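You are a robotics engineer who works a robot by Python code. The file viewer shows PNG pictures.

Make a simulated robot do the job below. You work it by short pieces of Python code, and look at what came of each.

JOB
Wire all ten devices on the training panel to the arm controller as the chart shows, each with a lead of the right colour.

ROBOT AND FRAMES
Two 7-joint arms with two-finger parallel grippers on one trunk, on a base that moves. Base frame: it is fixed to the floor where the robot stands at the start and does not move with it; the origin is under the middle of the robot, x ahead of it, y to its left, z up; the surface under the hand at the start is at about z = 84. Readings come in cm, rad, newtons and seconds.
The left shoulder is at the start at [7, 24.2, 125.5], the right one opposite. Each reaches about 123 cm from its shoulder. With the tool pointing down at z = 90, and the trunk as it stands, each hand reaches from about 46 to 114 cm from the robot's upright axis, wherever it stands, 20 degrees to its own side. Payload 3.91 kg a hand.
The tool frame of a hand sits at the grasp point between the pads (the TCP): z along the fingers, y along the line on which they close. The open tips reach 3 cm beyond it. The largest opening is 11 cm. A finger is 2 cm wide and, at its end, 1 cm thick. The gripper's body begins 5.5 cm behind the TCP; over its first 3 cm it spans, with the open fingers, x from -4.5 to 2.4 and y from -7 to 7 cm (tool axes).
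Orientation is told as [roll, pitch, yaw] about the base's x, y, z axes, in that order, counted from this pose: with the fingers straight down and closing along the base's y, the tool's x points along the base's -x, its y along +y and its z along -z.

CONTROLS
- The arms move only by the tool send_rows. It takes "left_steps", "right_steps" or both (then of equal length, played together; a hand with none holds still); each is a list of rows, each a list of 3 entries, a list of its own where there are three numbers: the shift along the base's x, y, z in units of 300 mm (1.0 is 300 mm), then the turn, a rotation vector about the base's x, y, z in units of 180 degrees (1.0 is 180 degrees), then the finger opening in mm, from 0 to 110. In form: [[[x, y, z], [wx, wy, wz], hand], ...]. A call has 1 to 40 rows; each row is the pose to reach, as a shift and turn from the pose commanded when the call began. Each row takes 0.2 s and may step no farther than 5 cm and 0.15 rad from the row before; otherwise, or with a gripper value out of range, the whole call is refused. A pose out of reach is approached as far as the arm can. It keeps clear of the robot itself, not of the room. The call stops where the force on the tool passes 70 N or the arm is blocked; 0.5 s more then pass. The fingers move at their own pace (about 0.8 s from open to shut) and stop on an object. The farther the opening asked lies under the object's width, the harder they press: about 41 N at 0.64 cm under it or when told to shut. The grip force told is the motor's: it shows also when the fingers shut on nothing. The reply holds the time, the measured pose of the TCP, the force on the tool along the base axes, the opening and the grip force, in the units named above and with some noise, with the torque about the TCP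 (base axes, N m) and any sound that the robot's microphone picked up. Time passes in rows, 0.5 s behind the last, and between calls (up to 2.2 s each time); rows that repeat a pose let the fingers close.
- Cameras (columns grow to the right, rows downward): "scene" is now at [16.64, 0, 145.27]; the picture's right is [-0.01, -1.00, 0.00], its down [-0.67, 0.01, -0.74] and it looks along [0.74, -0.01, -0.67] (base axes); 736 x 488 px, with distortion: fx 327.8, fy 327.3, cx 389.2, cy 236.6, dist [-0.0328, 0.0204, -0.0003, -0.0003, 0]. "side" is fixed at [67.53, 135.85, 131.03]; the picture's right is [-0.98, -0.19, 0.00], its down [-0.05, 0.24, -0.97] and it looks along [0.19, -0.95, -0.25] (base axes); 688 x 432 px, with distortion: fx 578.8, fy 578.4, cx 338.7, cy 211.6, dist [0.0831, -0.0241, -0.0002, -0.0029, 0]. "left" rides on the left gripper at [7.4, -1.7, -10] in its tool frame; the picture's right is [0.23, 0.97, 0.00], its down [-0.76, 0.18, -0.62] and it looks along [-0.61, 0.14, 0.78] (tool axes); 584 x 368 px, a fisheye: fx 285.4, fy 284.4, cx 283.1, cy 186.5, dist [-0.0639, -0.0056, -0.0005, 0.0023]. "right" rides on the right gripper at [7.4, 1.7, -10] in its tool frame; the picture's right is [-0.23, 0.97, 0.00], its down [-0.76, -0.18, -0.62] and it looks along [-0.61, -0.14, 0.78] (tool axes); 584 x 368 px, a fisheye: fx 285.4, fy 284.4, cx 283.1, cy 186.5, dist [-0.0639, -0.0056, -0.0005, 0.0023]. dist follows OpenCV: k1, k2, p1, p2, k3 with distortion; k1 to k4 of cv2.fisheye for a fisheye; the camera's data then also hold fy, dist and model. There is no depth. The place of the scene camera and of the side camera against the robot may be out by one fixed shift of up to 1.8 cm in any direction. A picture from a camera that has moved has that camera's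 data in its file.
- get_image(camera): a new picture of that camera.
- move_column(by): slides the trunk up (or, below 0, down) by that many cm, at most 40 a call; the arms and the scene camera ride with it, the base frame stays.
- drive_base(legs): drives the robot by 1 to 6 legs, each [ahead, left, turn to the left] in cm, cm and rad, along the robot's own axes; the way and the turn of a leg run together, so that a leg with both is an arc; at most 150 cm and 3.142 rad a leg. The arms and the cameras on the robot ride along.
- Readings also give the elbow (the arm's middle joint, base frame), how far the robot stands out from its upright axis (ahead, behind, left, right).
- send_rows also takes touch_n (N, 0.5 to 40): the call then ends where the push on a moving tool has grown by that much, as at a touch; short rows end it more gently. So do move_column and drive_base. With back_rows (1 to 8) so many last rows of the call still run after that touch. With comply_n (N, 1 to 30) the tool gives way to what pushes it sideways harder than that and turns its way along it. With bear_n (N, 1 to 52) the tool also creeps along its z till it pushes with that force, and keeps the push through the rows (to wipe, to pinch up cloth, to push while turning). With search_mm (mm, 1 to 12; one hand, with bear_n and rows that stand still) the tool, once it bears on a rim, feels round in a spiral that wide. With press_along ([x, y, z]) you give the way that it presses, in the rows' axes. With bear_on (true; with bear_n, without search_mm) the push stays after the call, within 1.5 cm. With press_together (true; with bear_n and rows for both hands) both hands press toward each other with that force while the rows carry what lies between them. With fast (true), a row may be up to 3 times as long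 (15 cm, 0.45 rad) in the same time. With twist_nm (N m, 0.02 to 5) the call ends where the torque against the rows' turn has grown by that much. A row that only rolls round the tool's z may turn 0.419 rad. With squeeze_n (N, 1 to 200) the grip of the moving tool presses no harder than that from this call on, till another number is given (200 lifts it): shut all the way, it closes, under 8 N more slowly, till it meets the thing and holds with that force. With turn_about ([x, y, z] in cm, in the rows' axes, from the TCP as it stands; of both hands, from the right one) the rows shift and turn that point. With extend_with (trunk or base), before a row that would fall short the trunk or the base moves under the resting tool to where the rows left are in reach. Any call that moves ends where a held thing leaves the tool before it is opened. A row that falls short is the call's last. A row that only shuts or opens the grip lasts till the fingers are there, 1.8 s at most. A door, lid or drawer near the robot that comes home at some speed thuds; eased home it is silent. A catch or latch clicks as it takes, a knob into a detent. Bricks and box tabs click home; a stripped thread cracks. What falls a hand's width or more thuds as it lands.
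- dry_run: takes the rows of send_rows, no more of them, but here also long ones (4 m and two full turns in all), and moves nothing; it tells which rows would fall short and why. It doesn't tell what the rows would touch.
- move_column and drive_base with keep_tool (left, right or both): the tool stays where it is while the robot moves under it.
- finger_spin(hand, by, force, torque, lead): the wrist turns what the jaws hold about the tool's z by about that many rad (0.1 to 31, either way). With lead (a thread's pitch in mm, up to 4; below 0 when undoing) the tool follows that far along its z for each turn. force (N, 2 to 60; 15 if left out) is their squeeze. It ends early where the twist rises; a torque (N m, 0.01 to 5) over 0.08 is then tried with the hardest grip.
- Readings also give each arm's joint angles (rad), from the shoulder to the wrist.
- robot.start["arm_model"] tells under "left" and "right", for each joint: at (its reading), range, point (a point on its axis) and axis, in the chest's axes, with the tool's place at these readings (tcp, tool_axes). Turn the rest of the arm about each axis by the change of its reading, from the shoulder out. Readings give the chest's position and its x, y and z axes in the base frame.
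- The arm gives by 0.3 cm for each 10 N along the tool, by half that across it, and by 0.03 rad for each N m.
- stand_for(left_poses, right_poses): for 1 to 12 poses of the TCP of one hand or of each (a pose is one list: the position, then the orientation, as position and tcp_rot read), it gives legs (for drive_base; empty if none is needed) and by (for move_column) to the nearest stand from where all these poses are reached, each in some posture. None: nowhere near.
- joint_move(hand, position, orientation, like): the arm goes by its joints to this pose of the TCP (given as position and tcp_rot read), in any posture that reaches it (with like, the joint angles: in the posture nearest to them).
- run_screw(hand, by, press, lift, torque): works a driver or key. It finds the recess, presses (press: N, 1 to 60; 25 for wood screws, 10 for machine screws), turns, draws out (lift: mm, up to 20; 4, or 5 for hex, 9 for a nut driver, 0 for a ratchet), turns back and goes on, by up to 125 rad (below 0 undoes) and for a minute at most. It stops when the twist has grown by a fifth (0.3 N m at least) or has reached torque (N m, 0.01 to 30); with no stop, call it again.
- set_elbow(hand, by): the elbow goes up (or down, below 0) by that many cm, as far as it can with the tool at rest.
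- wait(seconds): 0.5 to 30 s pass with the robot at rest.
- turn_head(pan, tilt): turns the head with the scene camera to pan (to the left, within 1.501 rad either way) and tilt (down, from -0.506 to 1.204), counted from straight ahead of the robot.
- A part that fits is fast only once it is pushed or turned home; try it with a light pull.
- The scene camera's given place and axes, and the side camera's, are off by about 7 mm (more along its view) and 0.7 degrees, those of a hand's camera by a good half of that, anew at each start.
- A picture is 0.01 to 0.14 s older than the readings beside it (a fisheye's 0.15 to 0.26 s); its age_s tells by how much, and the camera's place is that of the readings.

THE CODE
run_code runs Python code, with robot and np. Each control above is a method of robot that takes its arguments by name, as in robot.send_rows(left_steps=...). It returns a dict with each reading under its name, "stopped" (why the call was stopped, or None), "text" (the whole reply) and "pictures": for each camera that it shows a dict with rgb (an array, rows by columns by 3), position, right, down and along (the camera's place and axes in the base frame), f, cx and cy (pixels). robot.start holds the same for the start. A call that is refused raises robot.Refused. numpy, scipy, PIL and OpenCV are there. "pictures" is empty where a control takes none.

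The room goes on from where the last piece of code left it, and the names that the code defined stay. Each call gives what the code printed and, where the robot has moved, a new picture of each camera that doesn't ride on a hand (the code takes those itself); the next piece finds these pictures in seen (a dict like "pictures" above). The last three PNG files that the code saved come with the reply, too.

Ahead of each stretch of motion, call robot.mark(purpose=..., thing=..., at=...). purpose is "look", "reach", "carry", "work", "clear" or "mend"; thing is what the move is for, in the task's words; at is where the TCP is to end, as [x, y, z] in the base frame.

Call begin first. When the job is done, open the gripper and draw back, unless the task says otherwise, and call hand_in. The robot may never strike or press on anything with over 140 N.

Request:
begin()

```text
The code runs in /workdir/runs/start0.
t: 0.0
left_position: [68.88, 27.01, 130.5]
left_tcp_rot: [0.001, -0.001, 0.0]
left_ft_force: [-0.1, -0.7, -0.4]
left_moment: [-0.01, 0.03, -0.01]
left_finger_gap: 11.0
left_gripper_force: 0.2
left_joint angles: [1.89, 0.953, -1.485, 1.929, -1.276, 1.82, -2.119]
left_elbow: [39.64, 66.16, 136.2]
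right_position: [62.37, -14.93, 127.31]
right_tcp_rot: [0.001, 0.003, 0.0]
right_ft_force: [-0.4, -0.2, 0.5]
right_moment: [0.02, 0.02, -0.01]
right_finger_gap: 11.02
right_gripper_force: 0.1
right_joint angles: [1.885, 0.822, -1.496, 2.086, -1.239, 1.724, -1.845]
right_elbow: [44.83, -61.19, 137.97]
trunk travel left (down, up): [-70.0, 24.0]
robot x, y, heading: [0.07, -0.5, 0.0]
stands out: [75.0, 27.0, 74.8, 69.4]
chest position: [1.19, 0.09, 125.43]
chest axes: [[1.0, 0.0, -0.0091], [0.0, 1.0, -0.0007], [0.0091, 0.0007, 1.0]]
head pan, tilt: [-0.009, 0.731]
at 0 s; pictures: scene, side
```

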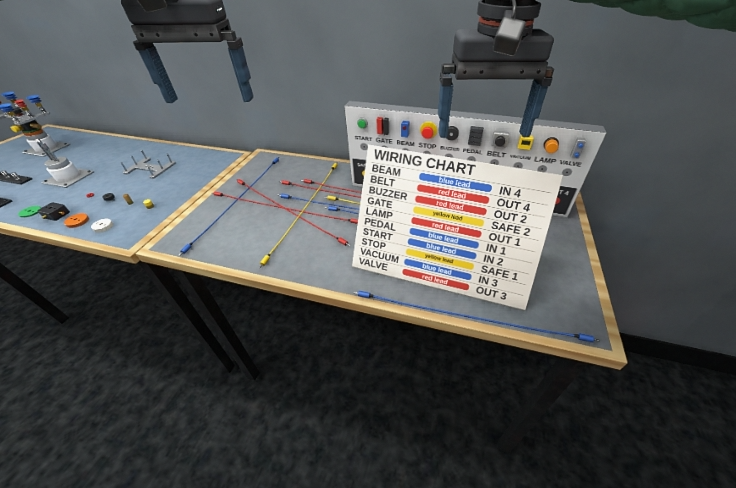

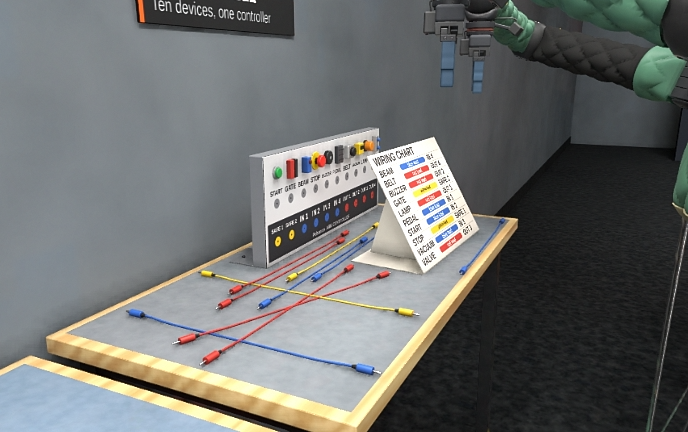

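```python
import numpy as np, cv2, json
from PIL import Image
print(robot.start.keys())
print(robot.start['arm_model'])
P={}
for c in ['scene','side','left','right']:
    r=robot.get_image(camera=c)
    P[c]=r['pictures'][c]
    print(c,{k:v for k,v in P[c].items() if k!='rgb'})
def save(img,name,s=2,box=None):
    im=Image.fromarray(img)
    if box: im=im.crop(box)
    im=im.resize((int(im.width*s),int(im.height*s)),Image.LANCZOS); im.save(name)
save(P['scene']['rgb'],'scene.png',3,(150,80,650,380))
save(P['left']['rgb'],'left.png',2)
save(P['right']['rgb'],'right.png',2)
```

```text
dict_keys(['stopped', 'text', 't', 'left_position', 'left_tcp_rot', 'left_ft_force', 'left_moment', 'left_finger_gap', 'left_gripper_force', 'left_joint angles', 'left_elbow', 'right_position', 'right_tcp_rot', 'right_ft_force', 'right_moment', 'right_finger_gap', 'right_gripper_force', 'right_joint angles', 'right_elbow', 'trunk travel left (down, up)', 'robot x, y, heading', 'stands out', 'chest position', 'chest axes', 'head pan, tilt', 'pictures', 'arm_model'])
{'left': {'at': [1.88967, 0.95243, -1.48493, 1.92929, -1.27618, 1.8202, -2.1197], 'range': [[-1.15192, 2.96706], [-0.40143, 2.56563], [-2.56563, 2.56563], [0.03491, 2.51327], [-2.86234, 2.86234], [-2.00713, 2.00713], [-3.00197, 3.00197]], 'point': [[5.86, 15.51, 0.14], [5.86, 24.17, 0.14], [14.76, 37.39, 3.18], [38.29, 66.08, 11.54], [49.17, 54.96, 16.71], [66.19, 26.89, 25.35], [66.29, 26.89, 19.86]], 'axis': [[0.0, -1.0, -0.0007], [-0.322, -0.0006, 0.9467], [-0.5488, -0.8147, -0.1872], [0.387, -0.0491, -0.9208], [-0.5014, 0.8269, -0.2548], [0.8529, 0.5219, 0.0152], [-0.0173, -0.001, 0.9999]], 'slides': [False, False, False, False, False, False, False], 'tcp': [66.52, 26.91, 6.36], 'tool_axes': [[-0.9999, -0.0002, -0.0173], [-0.0002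, 1.0, 0.001], [0.0173, 0.001, -0.9999]]}, 'right': {'at': [1.8853, 0.82257, -1.49627, 2.08637, -1.23883, 1.72404, -1.84411], 'range': [[-1.15192, 2.96706], [-0.40143, 2.56563], [-2.56563, 2.56563], [0.03491, 2.51327], [-2.86234, 2.86234], [-2.00713, 2.00713], [-3.00197, 3.00197]], 'point': [[5.86, -15.67, 0.12], [5.86, -24.33, 0.11], [16.33, -36.23, 3.61], [43.23, -61.46, 12.91], [50.76, -47.39, 16.68], [59.73, -15.09, 22.03], [59.82, -15.09, 16.53]], 'axis': [[0.0, -1.0, -0.0007], [0.318, 0.0006, -0.9481], [0.645, -0.7331, 0.2158], [-0.3688, -0.0512, 0.9281], [0.2643, 0.9515, 0.1575], [-0.9627, 0.2701, -0.0165], [0.0172, 0.0004, -0.9999]], 'slides': [False, False, False, False, False, False, False], 'tcp': [60.06, -15.08, 3.03], 'tool_axes': [[-0.9999, 0.0002, -0.0172], [0.0002, 1.0, 0.0004], [0.0172, 0.0004, -0.9999]]}}
scene {'position': array([ 16.64,   0.  , 145.27]), 'right': array([-8.9e-03, -1.0e+00,  7.0e-04]), 'down': array([-0.6744,  0.0055, -0.7384]), 'along': array([ 0.7383, -0.0071, -0.6744]), 'f': 327.8, 'cx': 389.2, 'cy': 236.6, 'fy': 327.3, 'dist': array([-0.0328,  0.0204, -0.0003, -0.0003,  0.    ]), 'model': 'radial', 'age_s': 0.024}
side {'position': array([ 67.53, 135.85, 131.03]), 'right': array([-0.9814, -0.1917,  0.    ]), 'down': array([-0.0471,  0.241 , -0.9694]), 'along': array([ 0.1858, -0.9514, -0.2456]), 'f': 578.8, 'cx': 338.7, 'cy': 211.6, 'fy': 578.4, 'dist': array([ 0.0831, -0.0241, -0.0002, -0.0029,  0.    ]), 'model': 'radial', 'age_s': 0.097}
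left {'position': array([ 61.46,  25.36, 140.55]), 'right': array([-2.279e-01,  9.737e-01,  9.000e-04]), 'down': array([0.7621, 0.1779, 0.6225]), 'along': array([ 0.606 ,  0.1424, -0.7826]), 'f': 285.4, 'cx': 283.1, 'cy': 186.5, 'fy': 284.4, 'dist': array([-0.0639, -0.0056, -0.0005,  0.0023]), 'model': 'fisheye', 'age_s': 0.152}
right {'position': array([ 55.04, -13.28, 137.39]), 'right': array([ 2.282e-01,  9.736e-01, -8.000e-04]), 'down': array([ 0.7623, -0.1781,  0.6222]), 'along': array([ 0.6057, -0.1425, -0.7829]), 'f': 285.4, 'cx': 283.1, 'cy': 186.5, 'fy': 284.4, 'dist': array([-0.0639, -0.0056, -0.0005,  0.0023]), 'model': 'fisheye', 'age_s': 0.196}
at 0 s; pictures: scene.png, left.png, right.png
```

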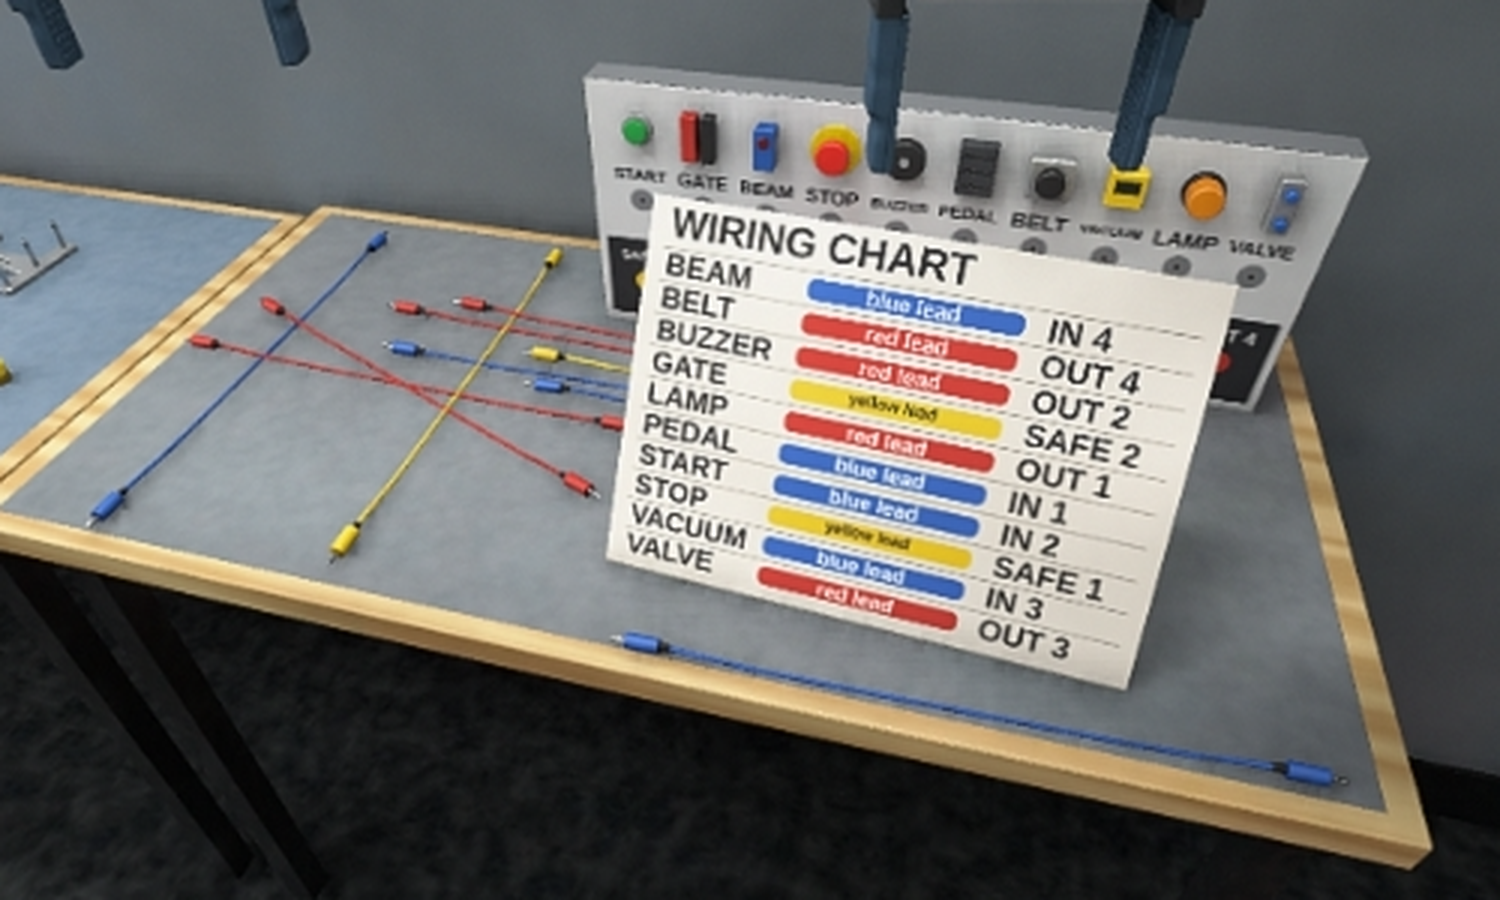

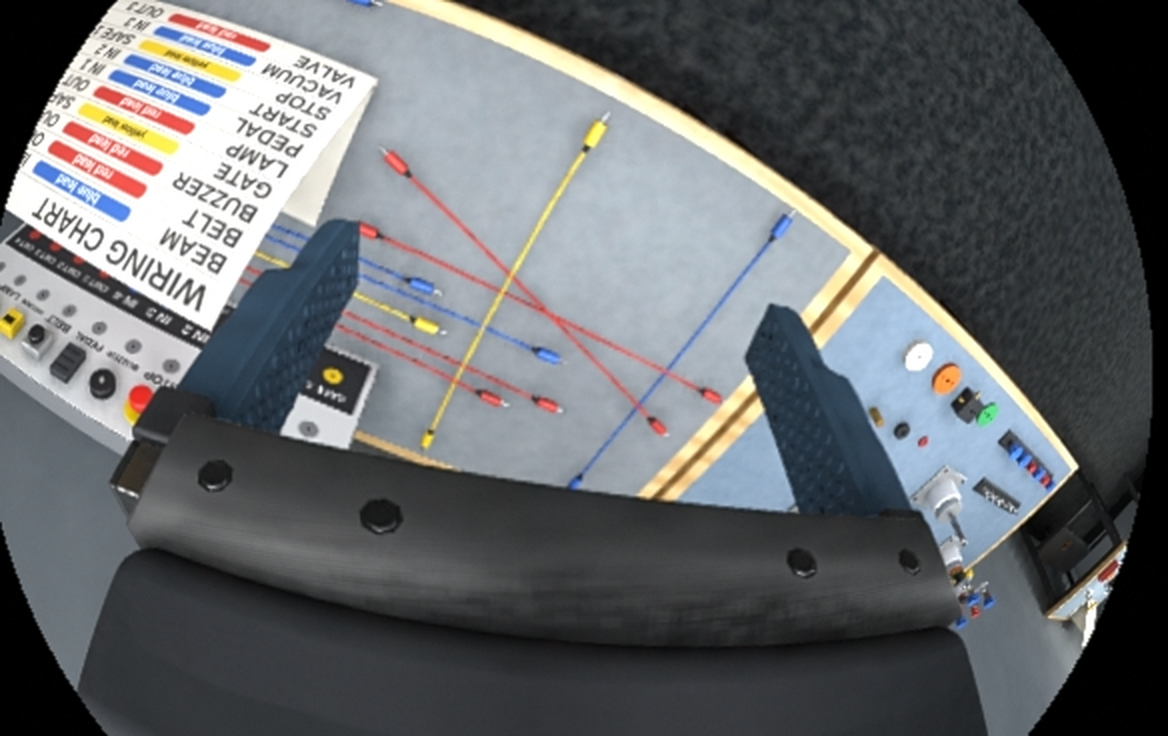

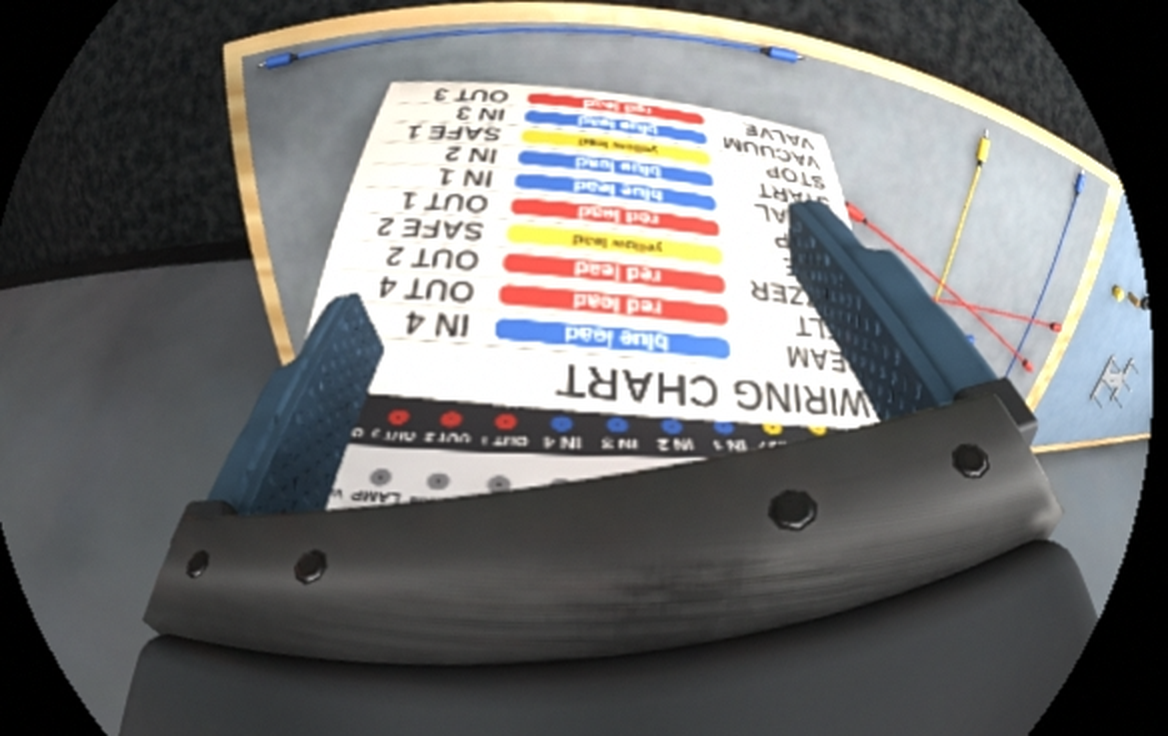

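```python
save(P['side']['rgb'],'side1.png',5,(230,110,530,310))
save(P['side']['rgb'],'side2.png',4,(100,200,450,400))
save(P['scene']['rgb'],'scene2.png',6,(160,140,400,310))
```

```text
at 0 s; pictures: side1.png, side2.png, scene2.png
```

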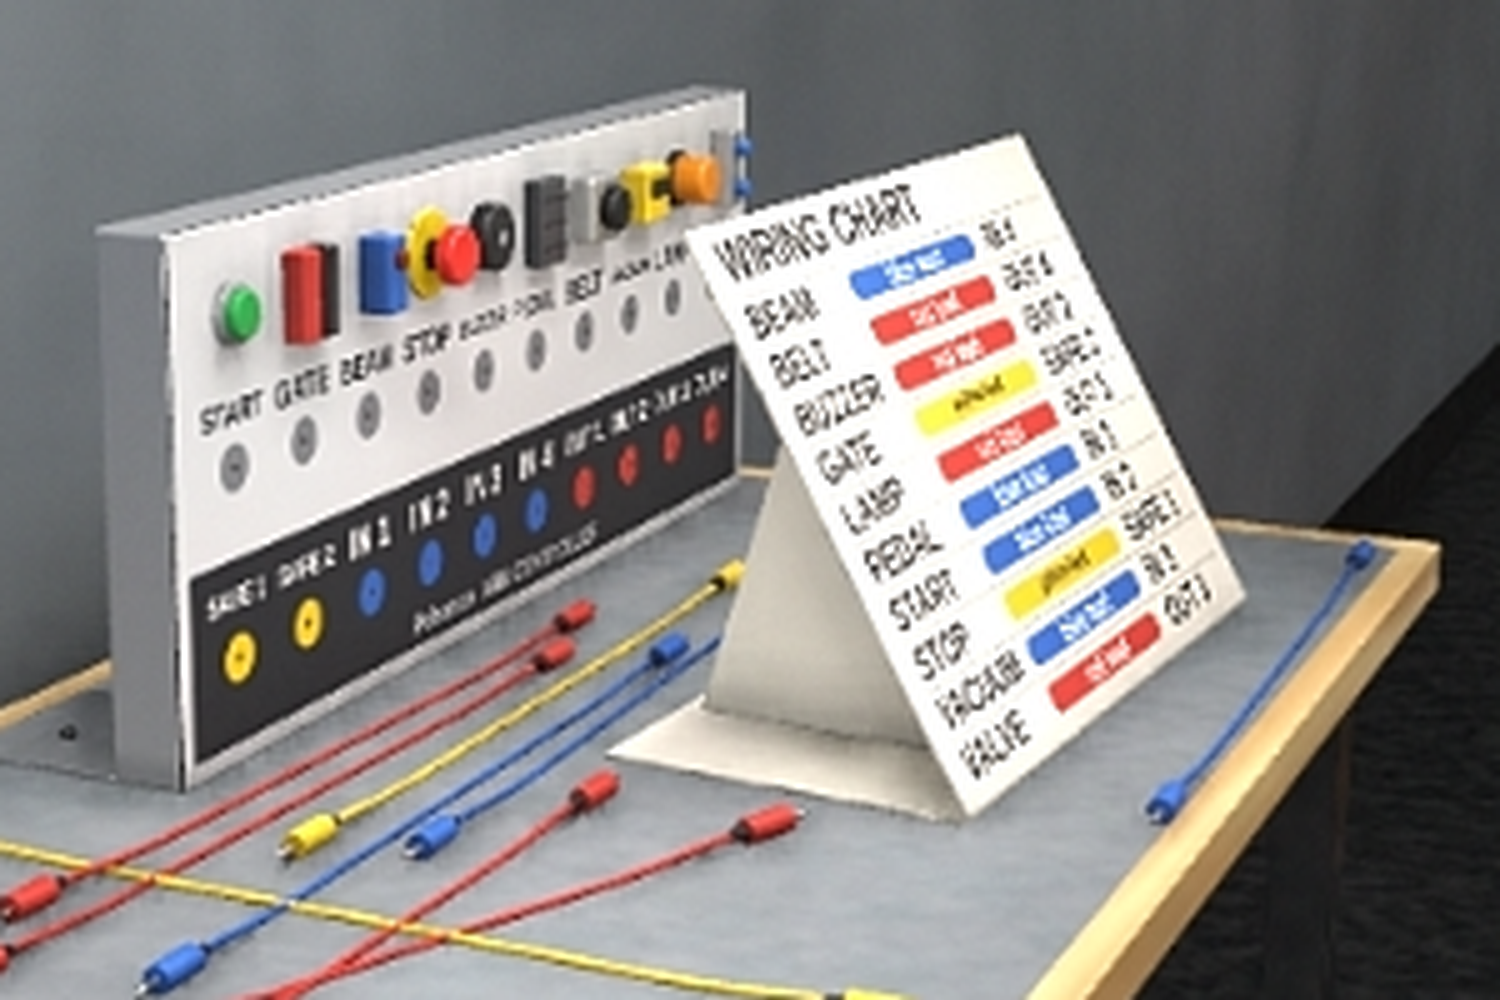

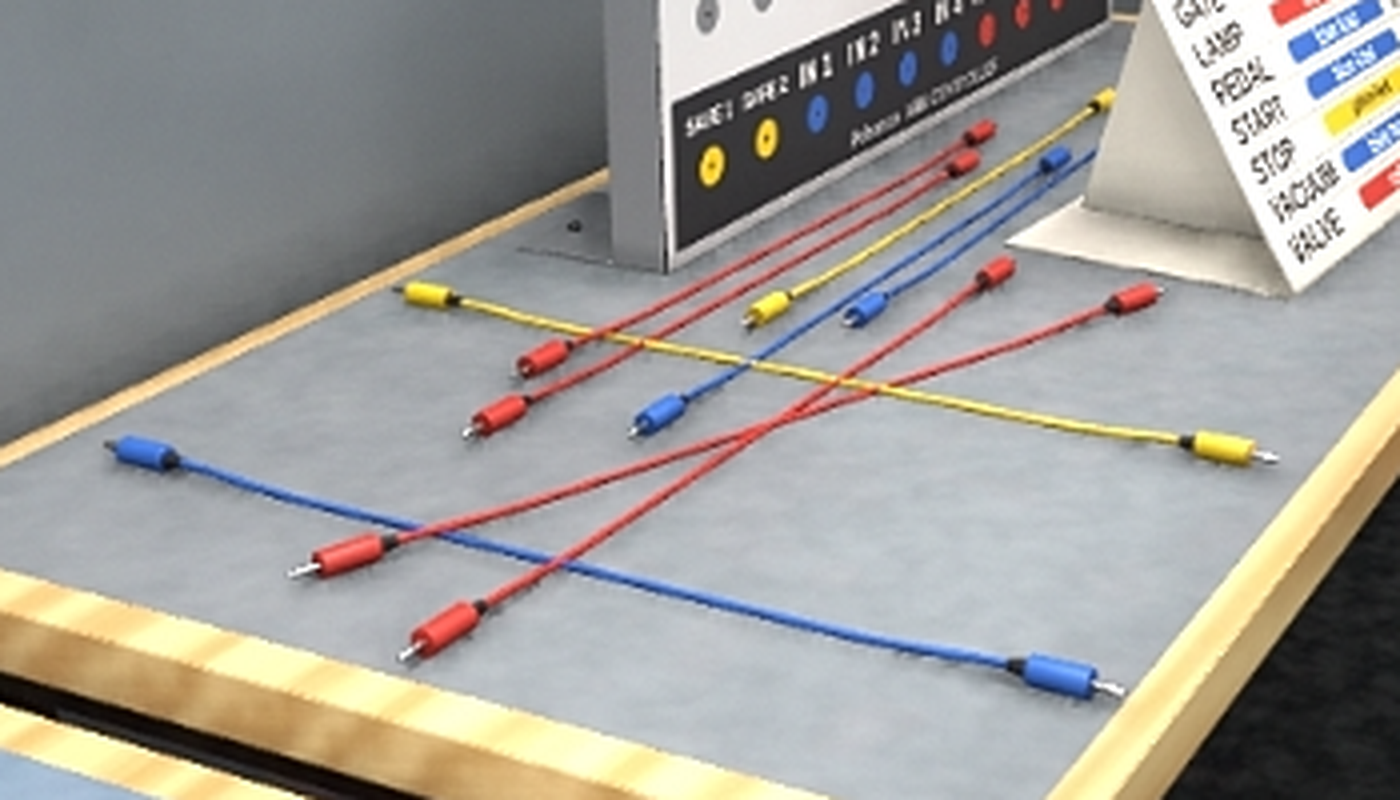

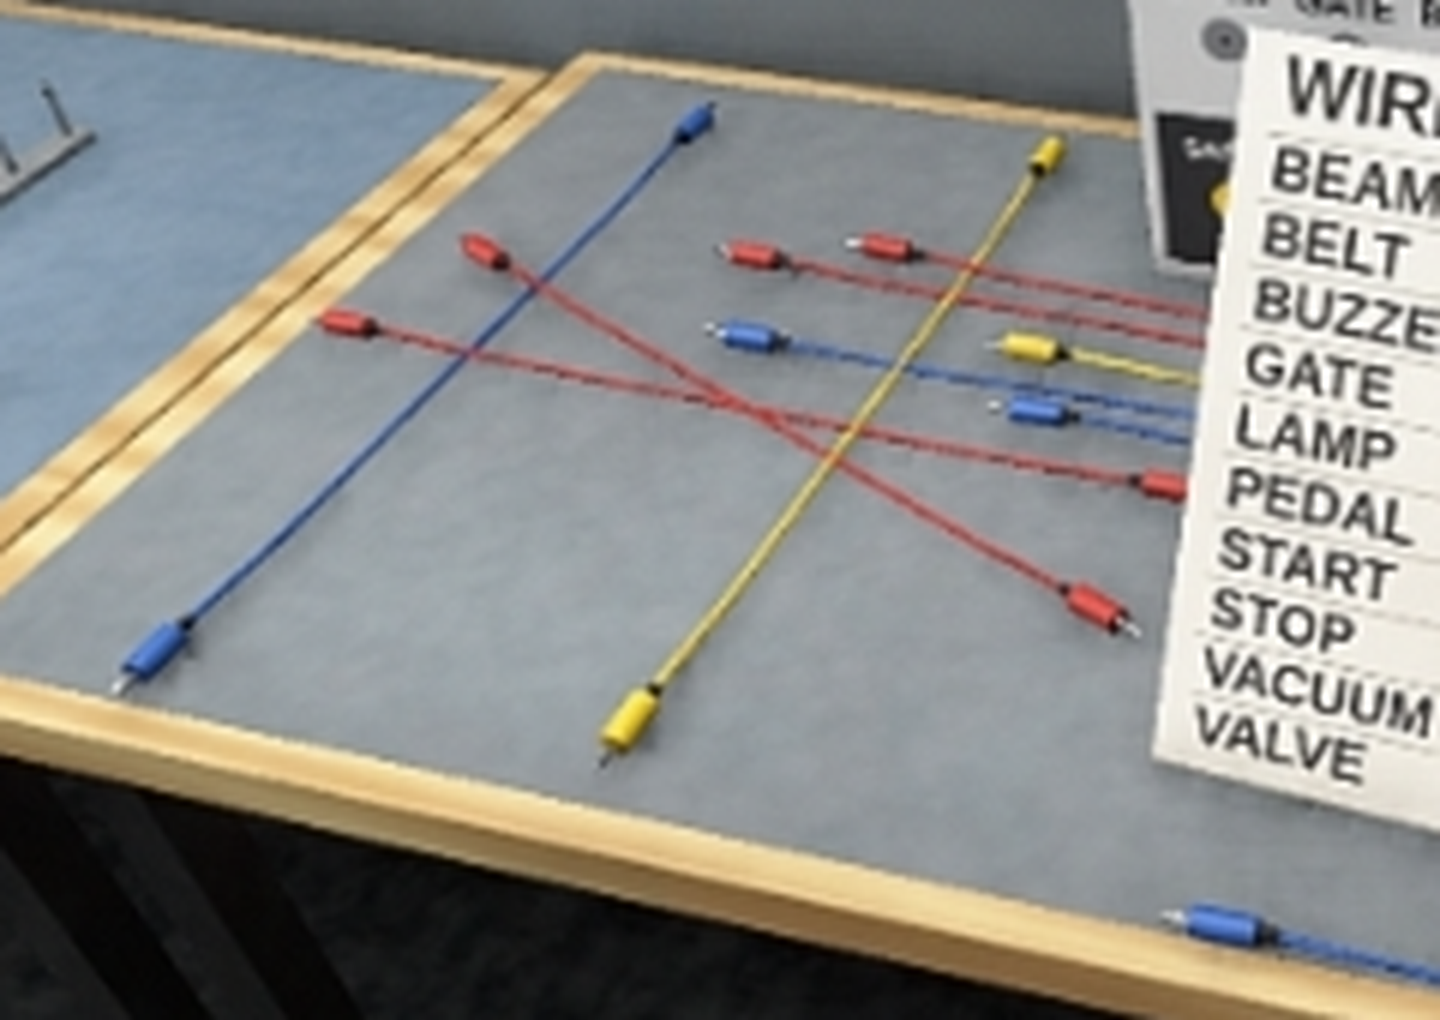

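```python
from scipy.spatial.transform import Rotation as Rot
from scipy.optimize import least_squares
def Kmat(p): return np.array([[p['f'],0,p['cx']],[0,p['fy'],p['cy']],[0,0,1.]])
def camR(p):
    R=np.array([p['right'],p['down'],p['along']],float).T
    U,_,Vt=np.linalg.svd(R); return U@Vt
def ray(p,uv):
    uv=np.array(uv,float).reshape(-1,1,2)
    if p['model']=='fisheye': n=cv2.fisheye.undistortPoints(uv,Kmat(p),np.array(p['dist'],float))
    else: n=cv2.undistortPoints(uv,Kmat(p),np.array(p['dist'],float))
    n=n.reshape(-1,2); d=np.c_[n,np.ones(len(n))]@camR(p).T
    d/=np.linalg.norm(d,axis=1)[:,None]
    return d[0] if len(d)==1 else d
def proj(p,X):
    X=np.array(X,float).reshape(-1,3); c=(X-p['position'])@camR(p)
    if p['model']=='fisheye':
        r=np.hypot(c[:,0],c[:,1]); th=np.arctan2(r,c[:,2]); k=p['dist']
        td=th*(1+k[0]*th**2+k[1]*th**4+k[2]*th**6+k[3]*th**8)
        uv=np.c_[p['f']*td*c[:,0]/np.maximum(r,1e-9)+p['cx'],p['fy']*td*c[:,1]/np.maximum(r,1e-9)+p['cy']]
    else:
        uv=cv2.projectPoints(c,np.zeros(3),np.zeros(3),Kmat(p),np.array(p['dist'],float))[0].reshape(-1,2)
    return uv[0] if len(uv)==1 else uv
def onz(p,uv,z):
    d=ray(p,uv); return p['position']+d*(z-p['position'][2])/d[2]
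def tri(obs):
    A=np.zeros((3,3));b=np.zeros(3)
    for p,uv in obs:
        d=ray(p,uv);M=np.eye(3)-np.outer(d,d);A+=M;b+=M@p['position']
    X=np.linalg.solve(A,b)
    return X,[np.round(proj(p,X)-uv,1) for p,uv in obs]
sc=lambda x,y:(150+(x+.5)/3-.5,80+(y+.5)/3-.5)
sc2=lambda x,y:(160+(x+.5)/6-.5,140+(y+.5)/6-.5)
s1=lambda x,y:(230+(x+.5)/5-.5,110+(y+.5)/5-.5)
s2=lambda x,y:(100+(x+.5)/4-.5,200+(y+.5)/4-.5)
h=lambda x,y:((x+.5)/2-.5,(y+.5)/2-.5)
S,D,L,Rr=P['scene'],P['side'],P['left'],P['right']
pts={
'panelTL':[(S,sc(585,79)),(D,s1(163,237))],
'panelTR':[(S,sc(1367,158)),(D,s1(744,93))],
'panelBL':[(S,sc2(1160,272)),(D,s1(186,790))],
'START':[(S,sc(642,200)),(D,s1(235,467)),(L,h(309,429))],
'LAMP':[(S,sc(1176,265)),(D,s1(673,297)),(Rr,h(381,477))],
'SAFE1':[(D,s1(239,657)),(L,h(332,376))],
'chartTL':[(S,sc(655,195)),(D,s1(686,230))],
'chartTR':[(S,sc(1237,286)),(D,s1(1018,134))],
'chartBL':[(S,sc(607,558)),(D,s1(966,815)),(L,h(377,78)),(Rr,h(824,134))],
'chartBR':[(S,sc(1127,688)),(D,s1(1246,600)),(Rr,h(391,82))],
'blueA_n':[(S,sc2(154,650)),(D,s2(1060,677)),(L,h(781,226)),(Rr,h(1080,183))],
'blueA_f':[(S,sc2(694,122)),(D,s2(143,453))],
'yelA_n':[(S,sc2(629,720)),(D,s2(1225,449)),(L,h(595,133)),(Rr,h(984,150))],
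'yelA_f':[(S,sc2(1048,155)),(D,s2(427,295)),(L,h(428,439))],
'redA_l':[(S,sc2(345,322)),(D,s2(445,626)),(L,h(711,395))],
'redB_l':[(S,sc2(483,250)),(D,s2(349,554)),(L,h(657,426))],
'redB_r':[(S,sc2(1095,606)),(D,s2(1134,298)),(L,h(395,162))],
'redA_r':[(D,s2(995,271)),(L,h(366,230))],
'redC_l':[(S,sc2(752,255)),(D,s2(499,414)),(L,h(547,404))],
'redD_l':[(S,sc2(885,247)),(D,s2(542,357)),(L,h(491,399))],
'blueB_l':[(S,sc2(748,336)),(D,s2(660,413)),(L,h(547,355))],
'blueC_l':[(S,sc2(1037,411)),(D,s2(866,308)),(L,h(421,286))],
'yelB_l':[(S,sc2(1029,347)),(D,s2(768,308)),(L,h(426,326))],
'blueD_l':[(S,sc(641,642)),(D,s1(1165,800)),(Rr,h(784,54))],
'blueD_r':[(S,sc(1309,774)),(D,s1(1361,553)),(Rr,h(278,61))],
}
np.set_printoptions(precision=2,suppress=True,linewidth=160)
T0={}
for k,o in pts.items():
    X,e=tri(o);T0[k]=X;print(k,X,e)
for k,uv in {'redD_r':s1(575,614),'redC_r':s1(553,656),'blueB_r':s1(668,648),'yelB_r':s1(733,573),'chartbase':s1(608,752),'chartbase2':s1(706,705)}.items(): print(k,onz(D,uv,84.7))
```

```text
panelTL [109.3   11.66 110.7 ] [array([-0. , -0.5]), array([0.2, 0.6])]
panelTR [ 91.24 -53.14 111.  ] [array([-0. ,  0.1]), array([-0. , -0.1])]
panelBL [109.23  11.25  84.27] [array([ 0. , -0.1]), array([0.1, 0.1])]
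START [107.77   6.82  99.05] [array([ 0. , -0.3]), array([0.1, 0.2]), array([ 0. , -0.1])]
LAMP [ 94.11 -42.51  99.28] [array([1.1, 0.6]), array([ 0.2, -0.1]), array([1.6, 0.8])]
SAFE1 [107.9    6.62  89.57] [array([0., 0.]), array([-0. ,  0.1])]
chartTL [ 86.51   4.2  110.48] [array([ 0.1, -1.2]), array([0.5, 1.1])]
chartTR [ 72.84 -35.18 110.65] [array([ 0.2, -0.9]), array([0.3, 0.5])]
chartBL [72.14  8.86 84.84] [array([-0.5, -0.1]), array([ 2.2, -0.2]), array([ 1.6, -0. ]), array([-1.5,  2.4])]
chartBR [ 58.44 -30.69  84.81] [array([1. , 1.3]), array([ 0.9, -0.4]), array([1.7, 2. ])]
blueA_n [78.89 54.17 84.82] [array([-2. , -0.3]), array([ 2.7, -0.5]), array([0.5, 1.1]), array([-1.8,  0.5])]
blueA_f [125.56  41.24  84.69] [array([ 0., -0.]), array([0. , 0.1])]
yelA_n [74.35 31.52 84.93] [array([-1.3, -0.2]), array([ 1.8, -0.6]), array([1.1, 0.6]), array([-1.9,  0.7])]
yelA_f [120.97  18.92  84.77] [array([-0.3,  0.2]), array([0.2, 0.3]), array([-0.5,  0.5])]
redA_l [104.29  54.96  84.65] [array([-0.4, -0.1]), array([1.3, 1.1]), array([-0.6,  0.9])]
redB_l [111.07  49.64  84.73] [array([-0.2,  0.1]), array([0.6, 0.5]), array([-0.3,  0.6])]
redB_r [81.31 11.93 84.87] [array([ 0.6, -0.1]), array([ 0.5, -0. ]), array([0.8, 0.4])]
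redA_r [89.87  9.18 84.88] [array([0.3, 0.2]), array([-0.1,  0.4])]
redC_l [110.45  34.19  84.72] [array([-0., -0.]), array([0.6, 0.6]), array([-0.1,  0.6])]
redD_l [111.08  26.84  84.83] [array([-0.1, -0.1]), array([0.3, 0.4]), array([-0.1,  0.2])]
blueB_l [102.63  32.58  84.71] [array([ 0.1, -0. ]), array([0.7, 0.5]), array([0.1, 0.7])]
blueC_l [95.94 16.37 84.78] [array([ 0.3, -0.2]), array([0.4, 0.3]), array([0.3, 0.2])]
yelB_l [101.36  17.46  84.83] [array([ 0.2, -0.1]), array([0.3, 0.2]), array([0.2, 0.2])]
blueD_l [63.27  5.63 84.96] [array([-0.7,  0.1]), array([1.9, 0.2]), array([-0.5,  2.2])]
blueD_r [ 51.26 -41.02  85.19] [array([1.7, 0.2]), array([ 1.1, -0.1]), array([1.9, 1.1])]
redD_r [ 96.3  -20.22  84.7 ]
redC_r [ 95.99 -11.98  84.7 ]
blueB_r [ 90.08 -14.65  84.7 ]
yelB_r [ 88.58 -30.67  84.7 ]
chartbase [90.32  3.18 84.7 ]
chartbase2 [86.63 -5.08 84.7 ]
at 0 s; pictures: none, as the robot has not moved
```

```python
O=np.array([109.3,11.66,0]); a0=np.arctan2(18.06,64.8)
nv=np.array([np.cos(a0),-np.sin(a0),0]); uv_=np.array([np.sin(a0),np.cos(a0),0]); zv=np.array([0,0,1.])
def toP(X): X=np.array(X,float)-O; return np.array([X@nv,X@uv_,X@zv]).T
def frP(n,u,z): return O+n*nv+u*uv_+z*zv
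for k,X in T0.items(): print(k,toP(X))
for k,uv in {'tblNR':sc(1432,848),'tblFL':sc(322,207),'tblNL':(137,252),'blueNR':(134,251),'blueFR':(251,152),'yelcap':(148,206),'brass':(128,203),'white':(101,226),'jig1':(122,177),'jig2':(176,165),'jig3':(156,174),'jig4':(135,162),'blueN':(0,223),'blueF':(45,126)}.items():
    X=onz(S,uv,84.);print(k,X,toP(X))
save(D['rgb'],'a.png',7,(400,0,600,120))
save(S['rgb'],'b.png',7,(400,0,600,150))
save(S['rgb'],'c.png',5,(0,0,300,280))
```

```text
panelTL [  0.   -0.  110.7]
panelTR [  0.   -67.27 111.  ]
panelBL [ 0.04 -0.42 84.27]
START [-0.17 -5.07 99.05]
LAMP [ -0.09 -56.26  99.28]
SAFE1 [ 0.01 -5.23 89.57]
chartTL [-19.95 -13.31 110.48]
chartTR [-22.55 -54.91 110.65]
chartBL [-35.04 -12.67  84.84]
chartBR [-37.63 -54.45  84.81]
blueA_n [-40.7   32.79  84.82]
blueA_f [ 7.72 32.86 84.69]
yelA_n [-39.     9.75  84.93]
yelA_f [ 9.29 10.12 84.77]
redA_l [-16.45  40.37  84.65]
redB_l [-8.49 37.06 84.73]
redB_r [-27.03  -7.25  84.87]
redA_r [-18.05  -7.61  84.88]
redC_l [-4.94 22.02 84.72]
redD_l [-2.36 15.1  84.83]
blueB_l [-12.05  18.36  84.71]
blueC_l [-14.13   0.95  84.78]
yelB_l [-9.21  3.45 84.83]
blueD_l [-42.73 -18.17  84.96]
blueD_r [-41.76 -66.33  85.19]
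tblNR [ 46.52 -47.19  84.  ] [-44.67 -73.54  84.  ]
tblFL [135.82  51.22  84.  ] [14.93 45.23 84.  ]
tblNL [78.15 66.57 84.  ] [-44.75  44.53  84.  ]
blueNR [78.53 67.59 84.  ] [-44.65  45.61  84.  ]
blueFR [133.11  52.77  84.  ] [11.9 46.  84. ]
yelcap [98.5  74.57 84.  ] [-27.29  57.7   84.  ]
brass [100.14  81.79  84.  ] [-27.65  65.1   84.  ]
white [88.94 83.1  84.  ] [-38.79  63.35  84.  ]
jig1 [115.52  92.87  84.  ] [-15.81  79.9   84.  ]
jig2 [123.58  77.69  84.  ] [-3.97 67.44 84.  ]
jig3 [117.39  81.88  84.  ] [-11.06  69.82  84.  ]
jig4 [125.99  94.26  84.  ] [-6.1  84.04 84.  ]
blueN [ 90.46 112.61  84.  ] [-45.25  92.19  84.  ]
blueF [157.94 151.76  84.  ] [  9.25 148.02  84.  ]
at 0 s; pictures: a.png, b.png, c.png
```

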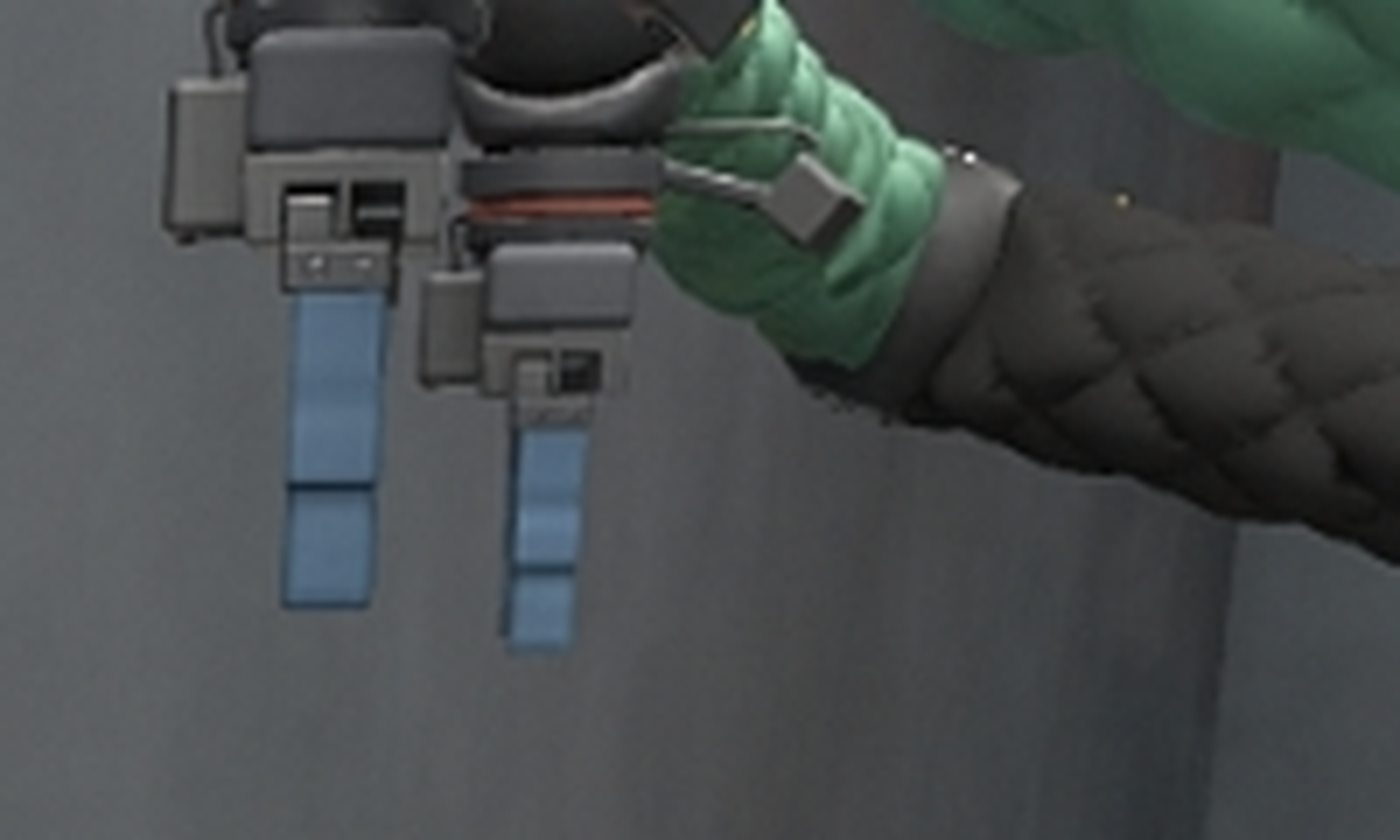

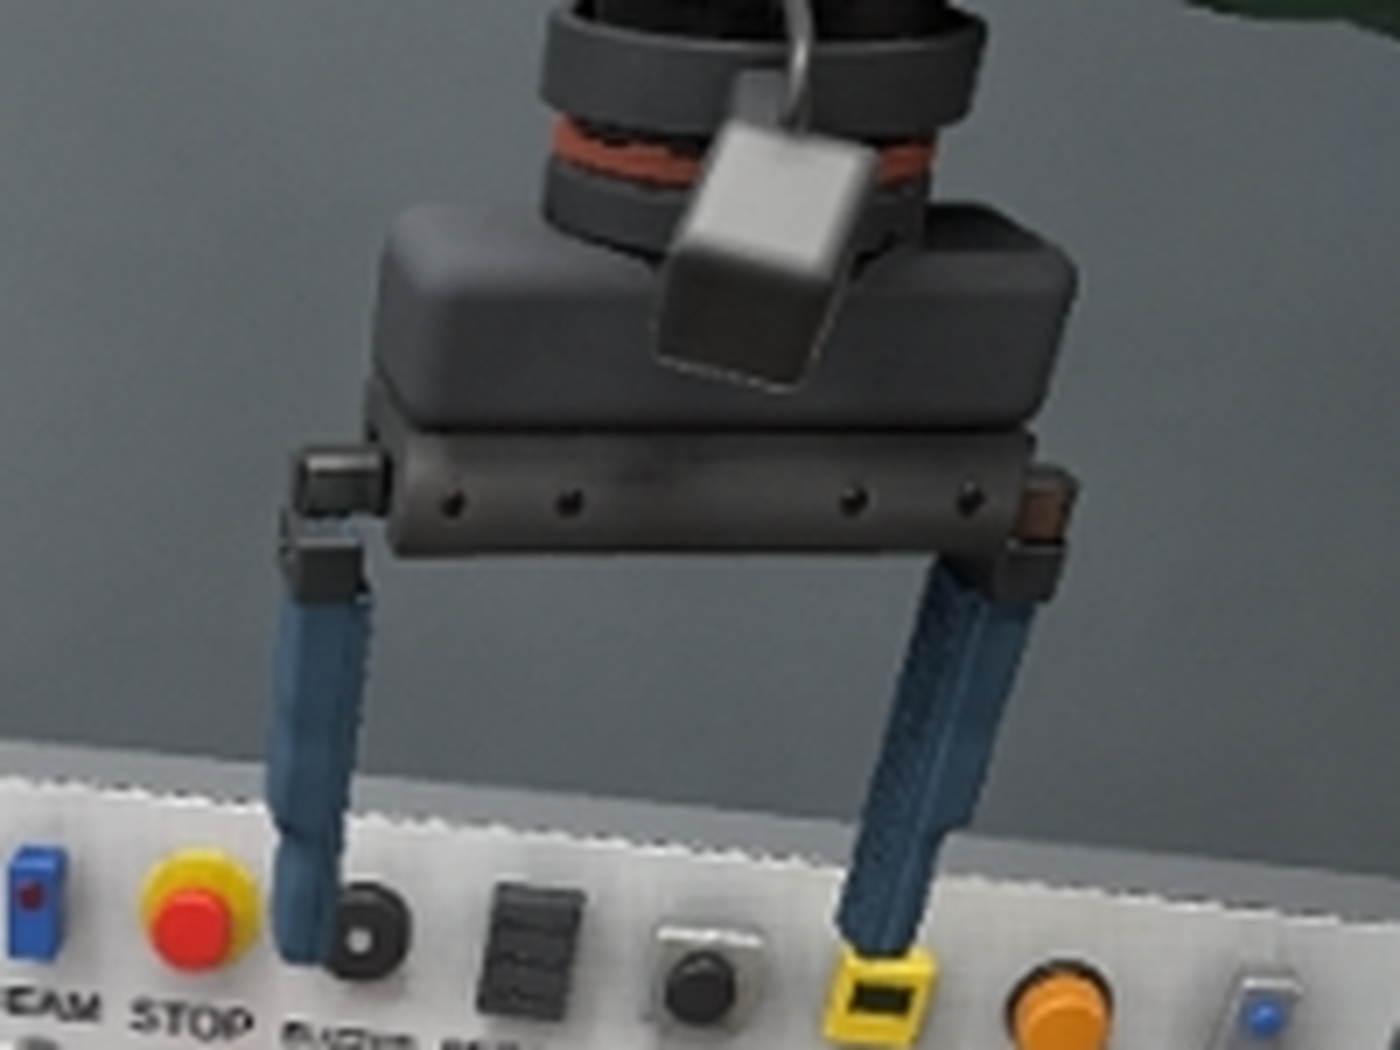

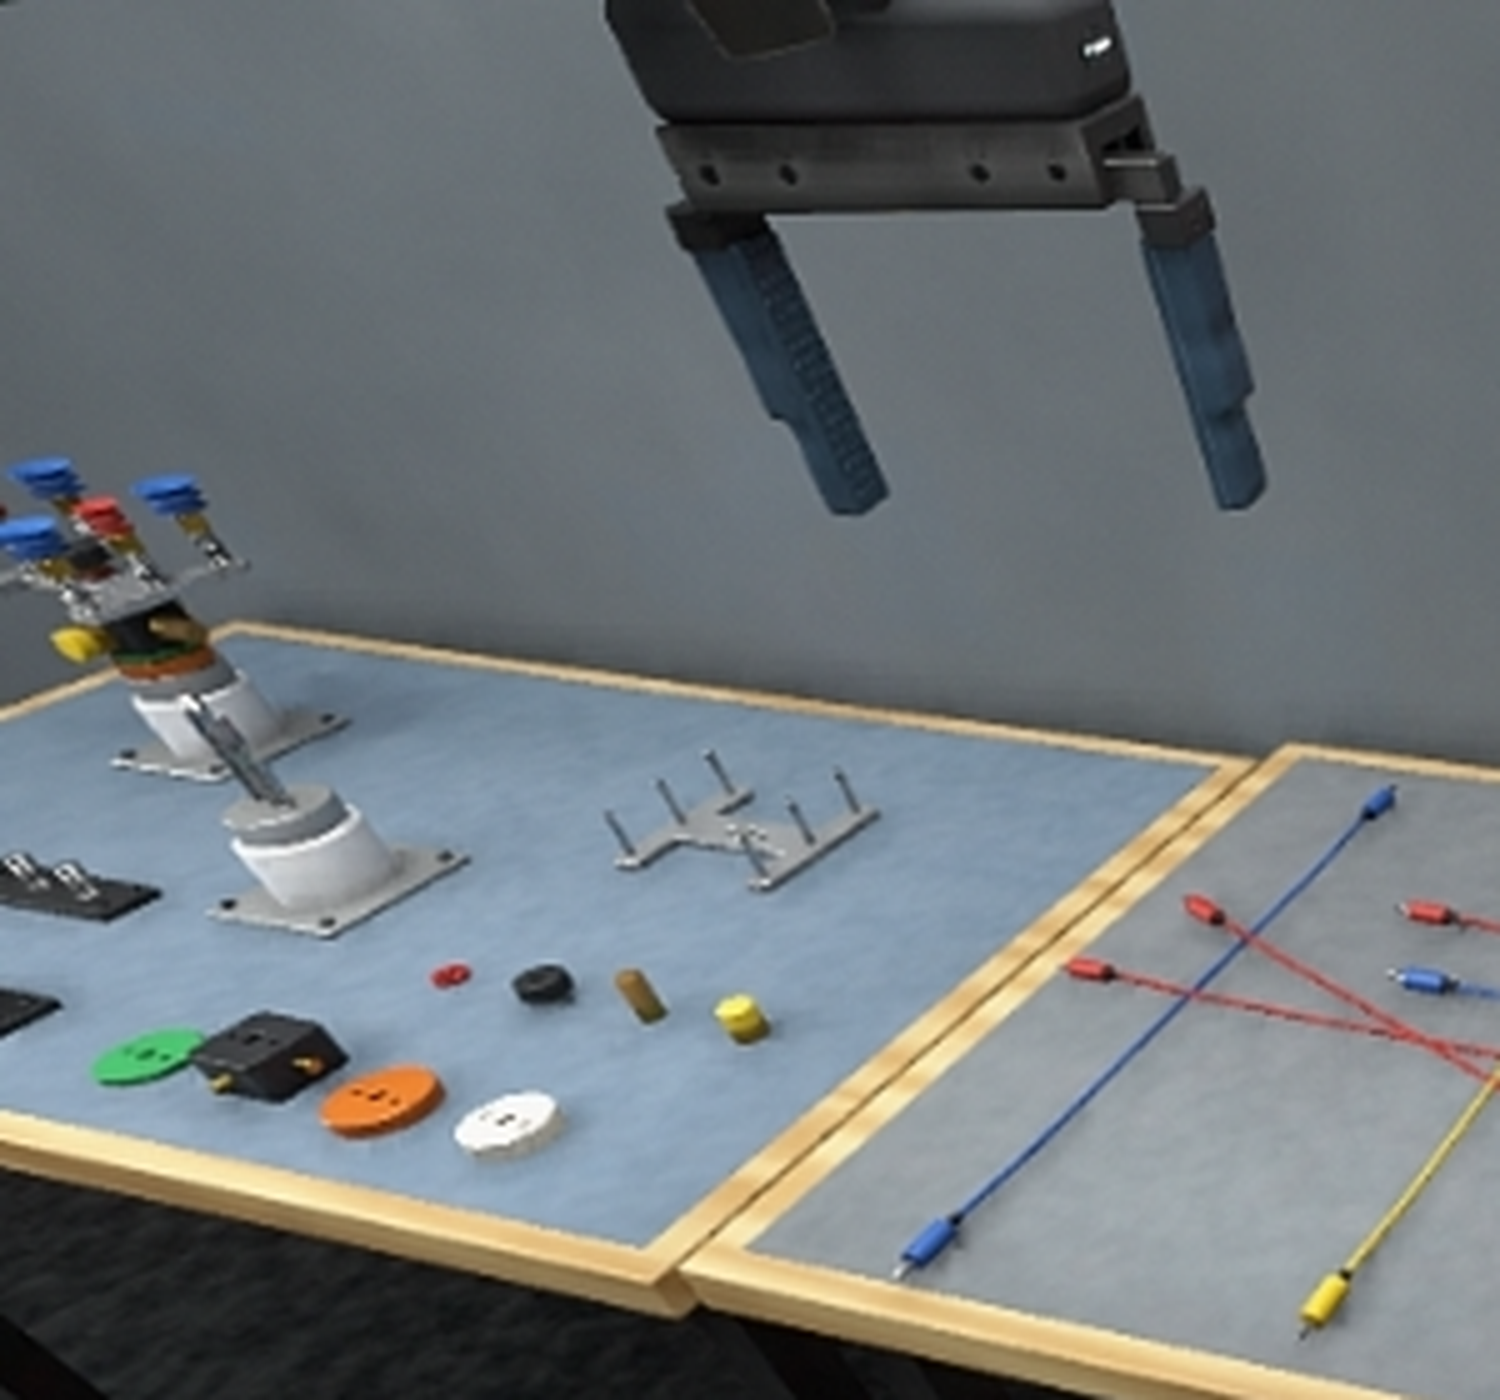

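```python
def topview(p,z=84.,n0=-55,n1=25,u0=-80,u1=120,s=7,grid=10):
    nn=np.arange(n1,n0,-1/s); uu=np.arange(u1,u0,-1/s)
    U,N=np.meshgrid(uu,nn); X=O+N.reshape(-1,1)*nv+U.reshape(-1,1)*uv_+z*zv
    c=(X-p['position'])@camR(p)
    q=proj(p,X); q[c[:,2]<0.01]=-1; q=q.reshape(len(nn),len(uu),2).astype(np.float32)
    im=cv2.remap(p['rgb'],q[...,0],q[...,1],cv2.INTER_CUBIC)
    if grid:
        for n in range(int(np.ceil(n0/grid))*grid,int(n1)+1,grid):
            y=int(round((n1-n)*s)); cv2.line(im,(0,y),(12,y),(255,255,0),1); cv2.putText(im,str(n),(14,y+4),0,.4,(255,255,0),1)
            for u in range(int(np.ceil(u0/grid))*grid,int(u1)+1,grid):
                cv2.drawMarker(im,(int(round((u1-u)*s)),y),(255,255,255),cv2.MARKER_CROSS,5,1)
        for u in range(int(np.ceil(u0/grid))*grid,int(u1)+1,grid):
            x=int(round((u1-u)*s)); cv2.putText(im,str(u),(x-8,12),0,.4,(255,255,0),1)
    return im
Image.fromarray(topview(S)).save('a.png')
im=np.clip(S['rgb'].astype(float)*3,0,255).astype(np.uint8)
save(im,'b.png',4,(560,280,736,440))
Image.fromarray(topview(D,n0=-55,n1=25,u0=-80,u1=70,s=9)).save('c.png')
```

```text
at 0 s; pictures: a.png, b.png, c.png
```

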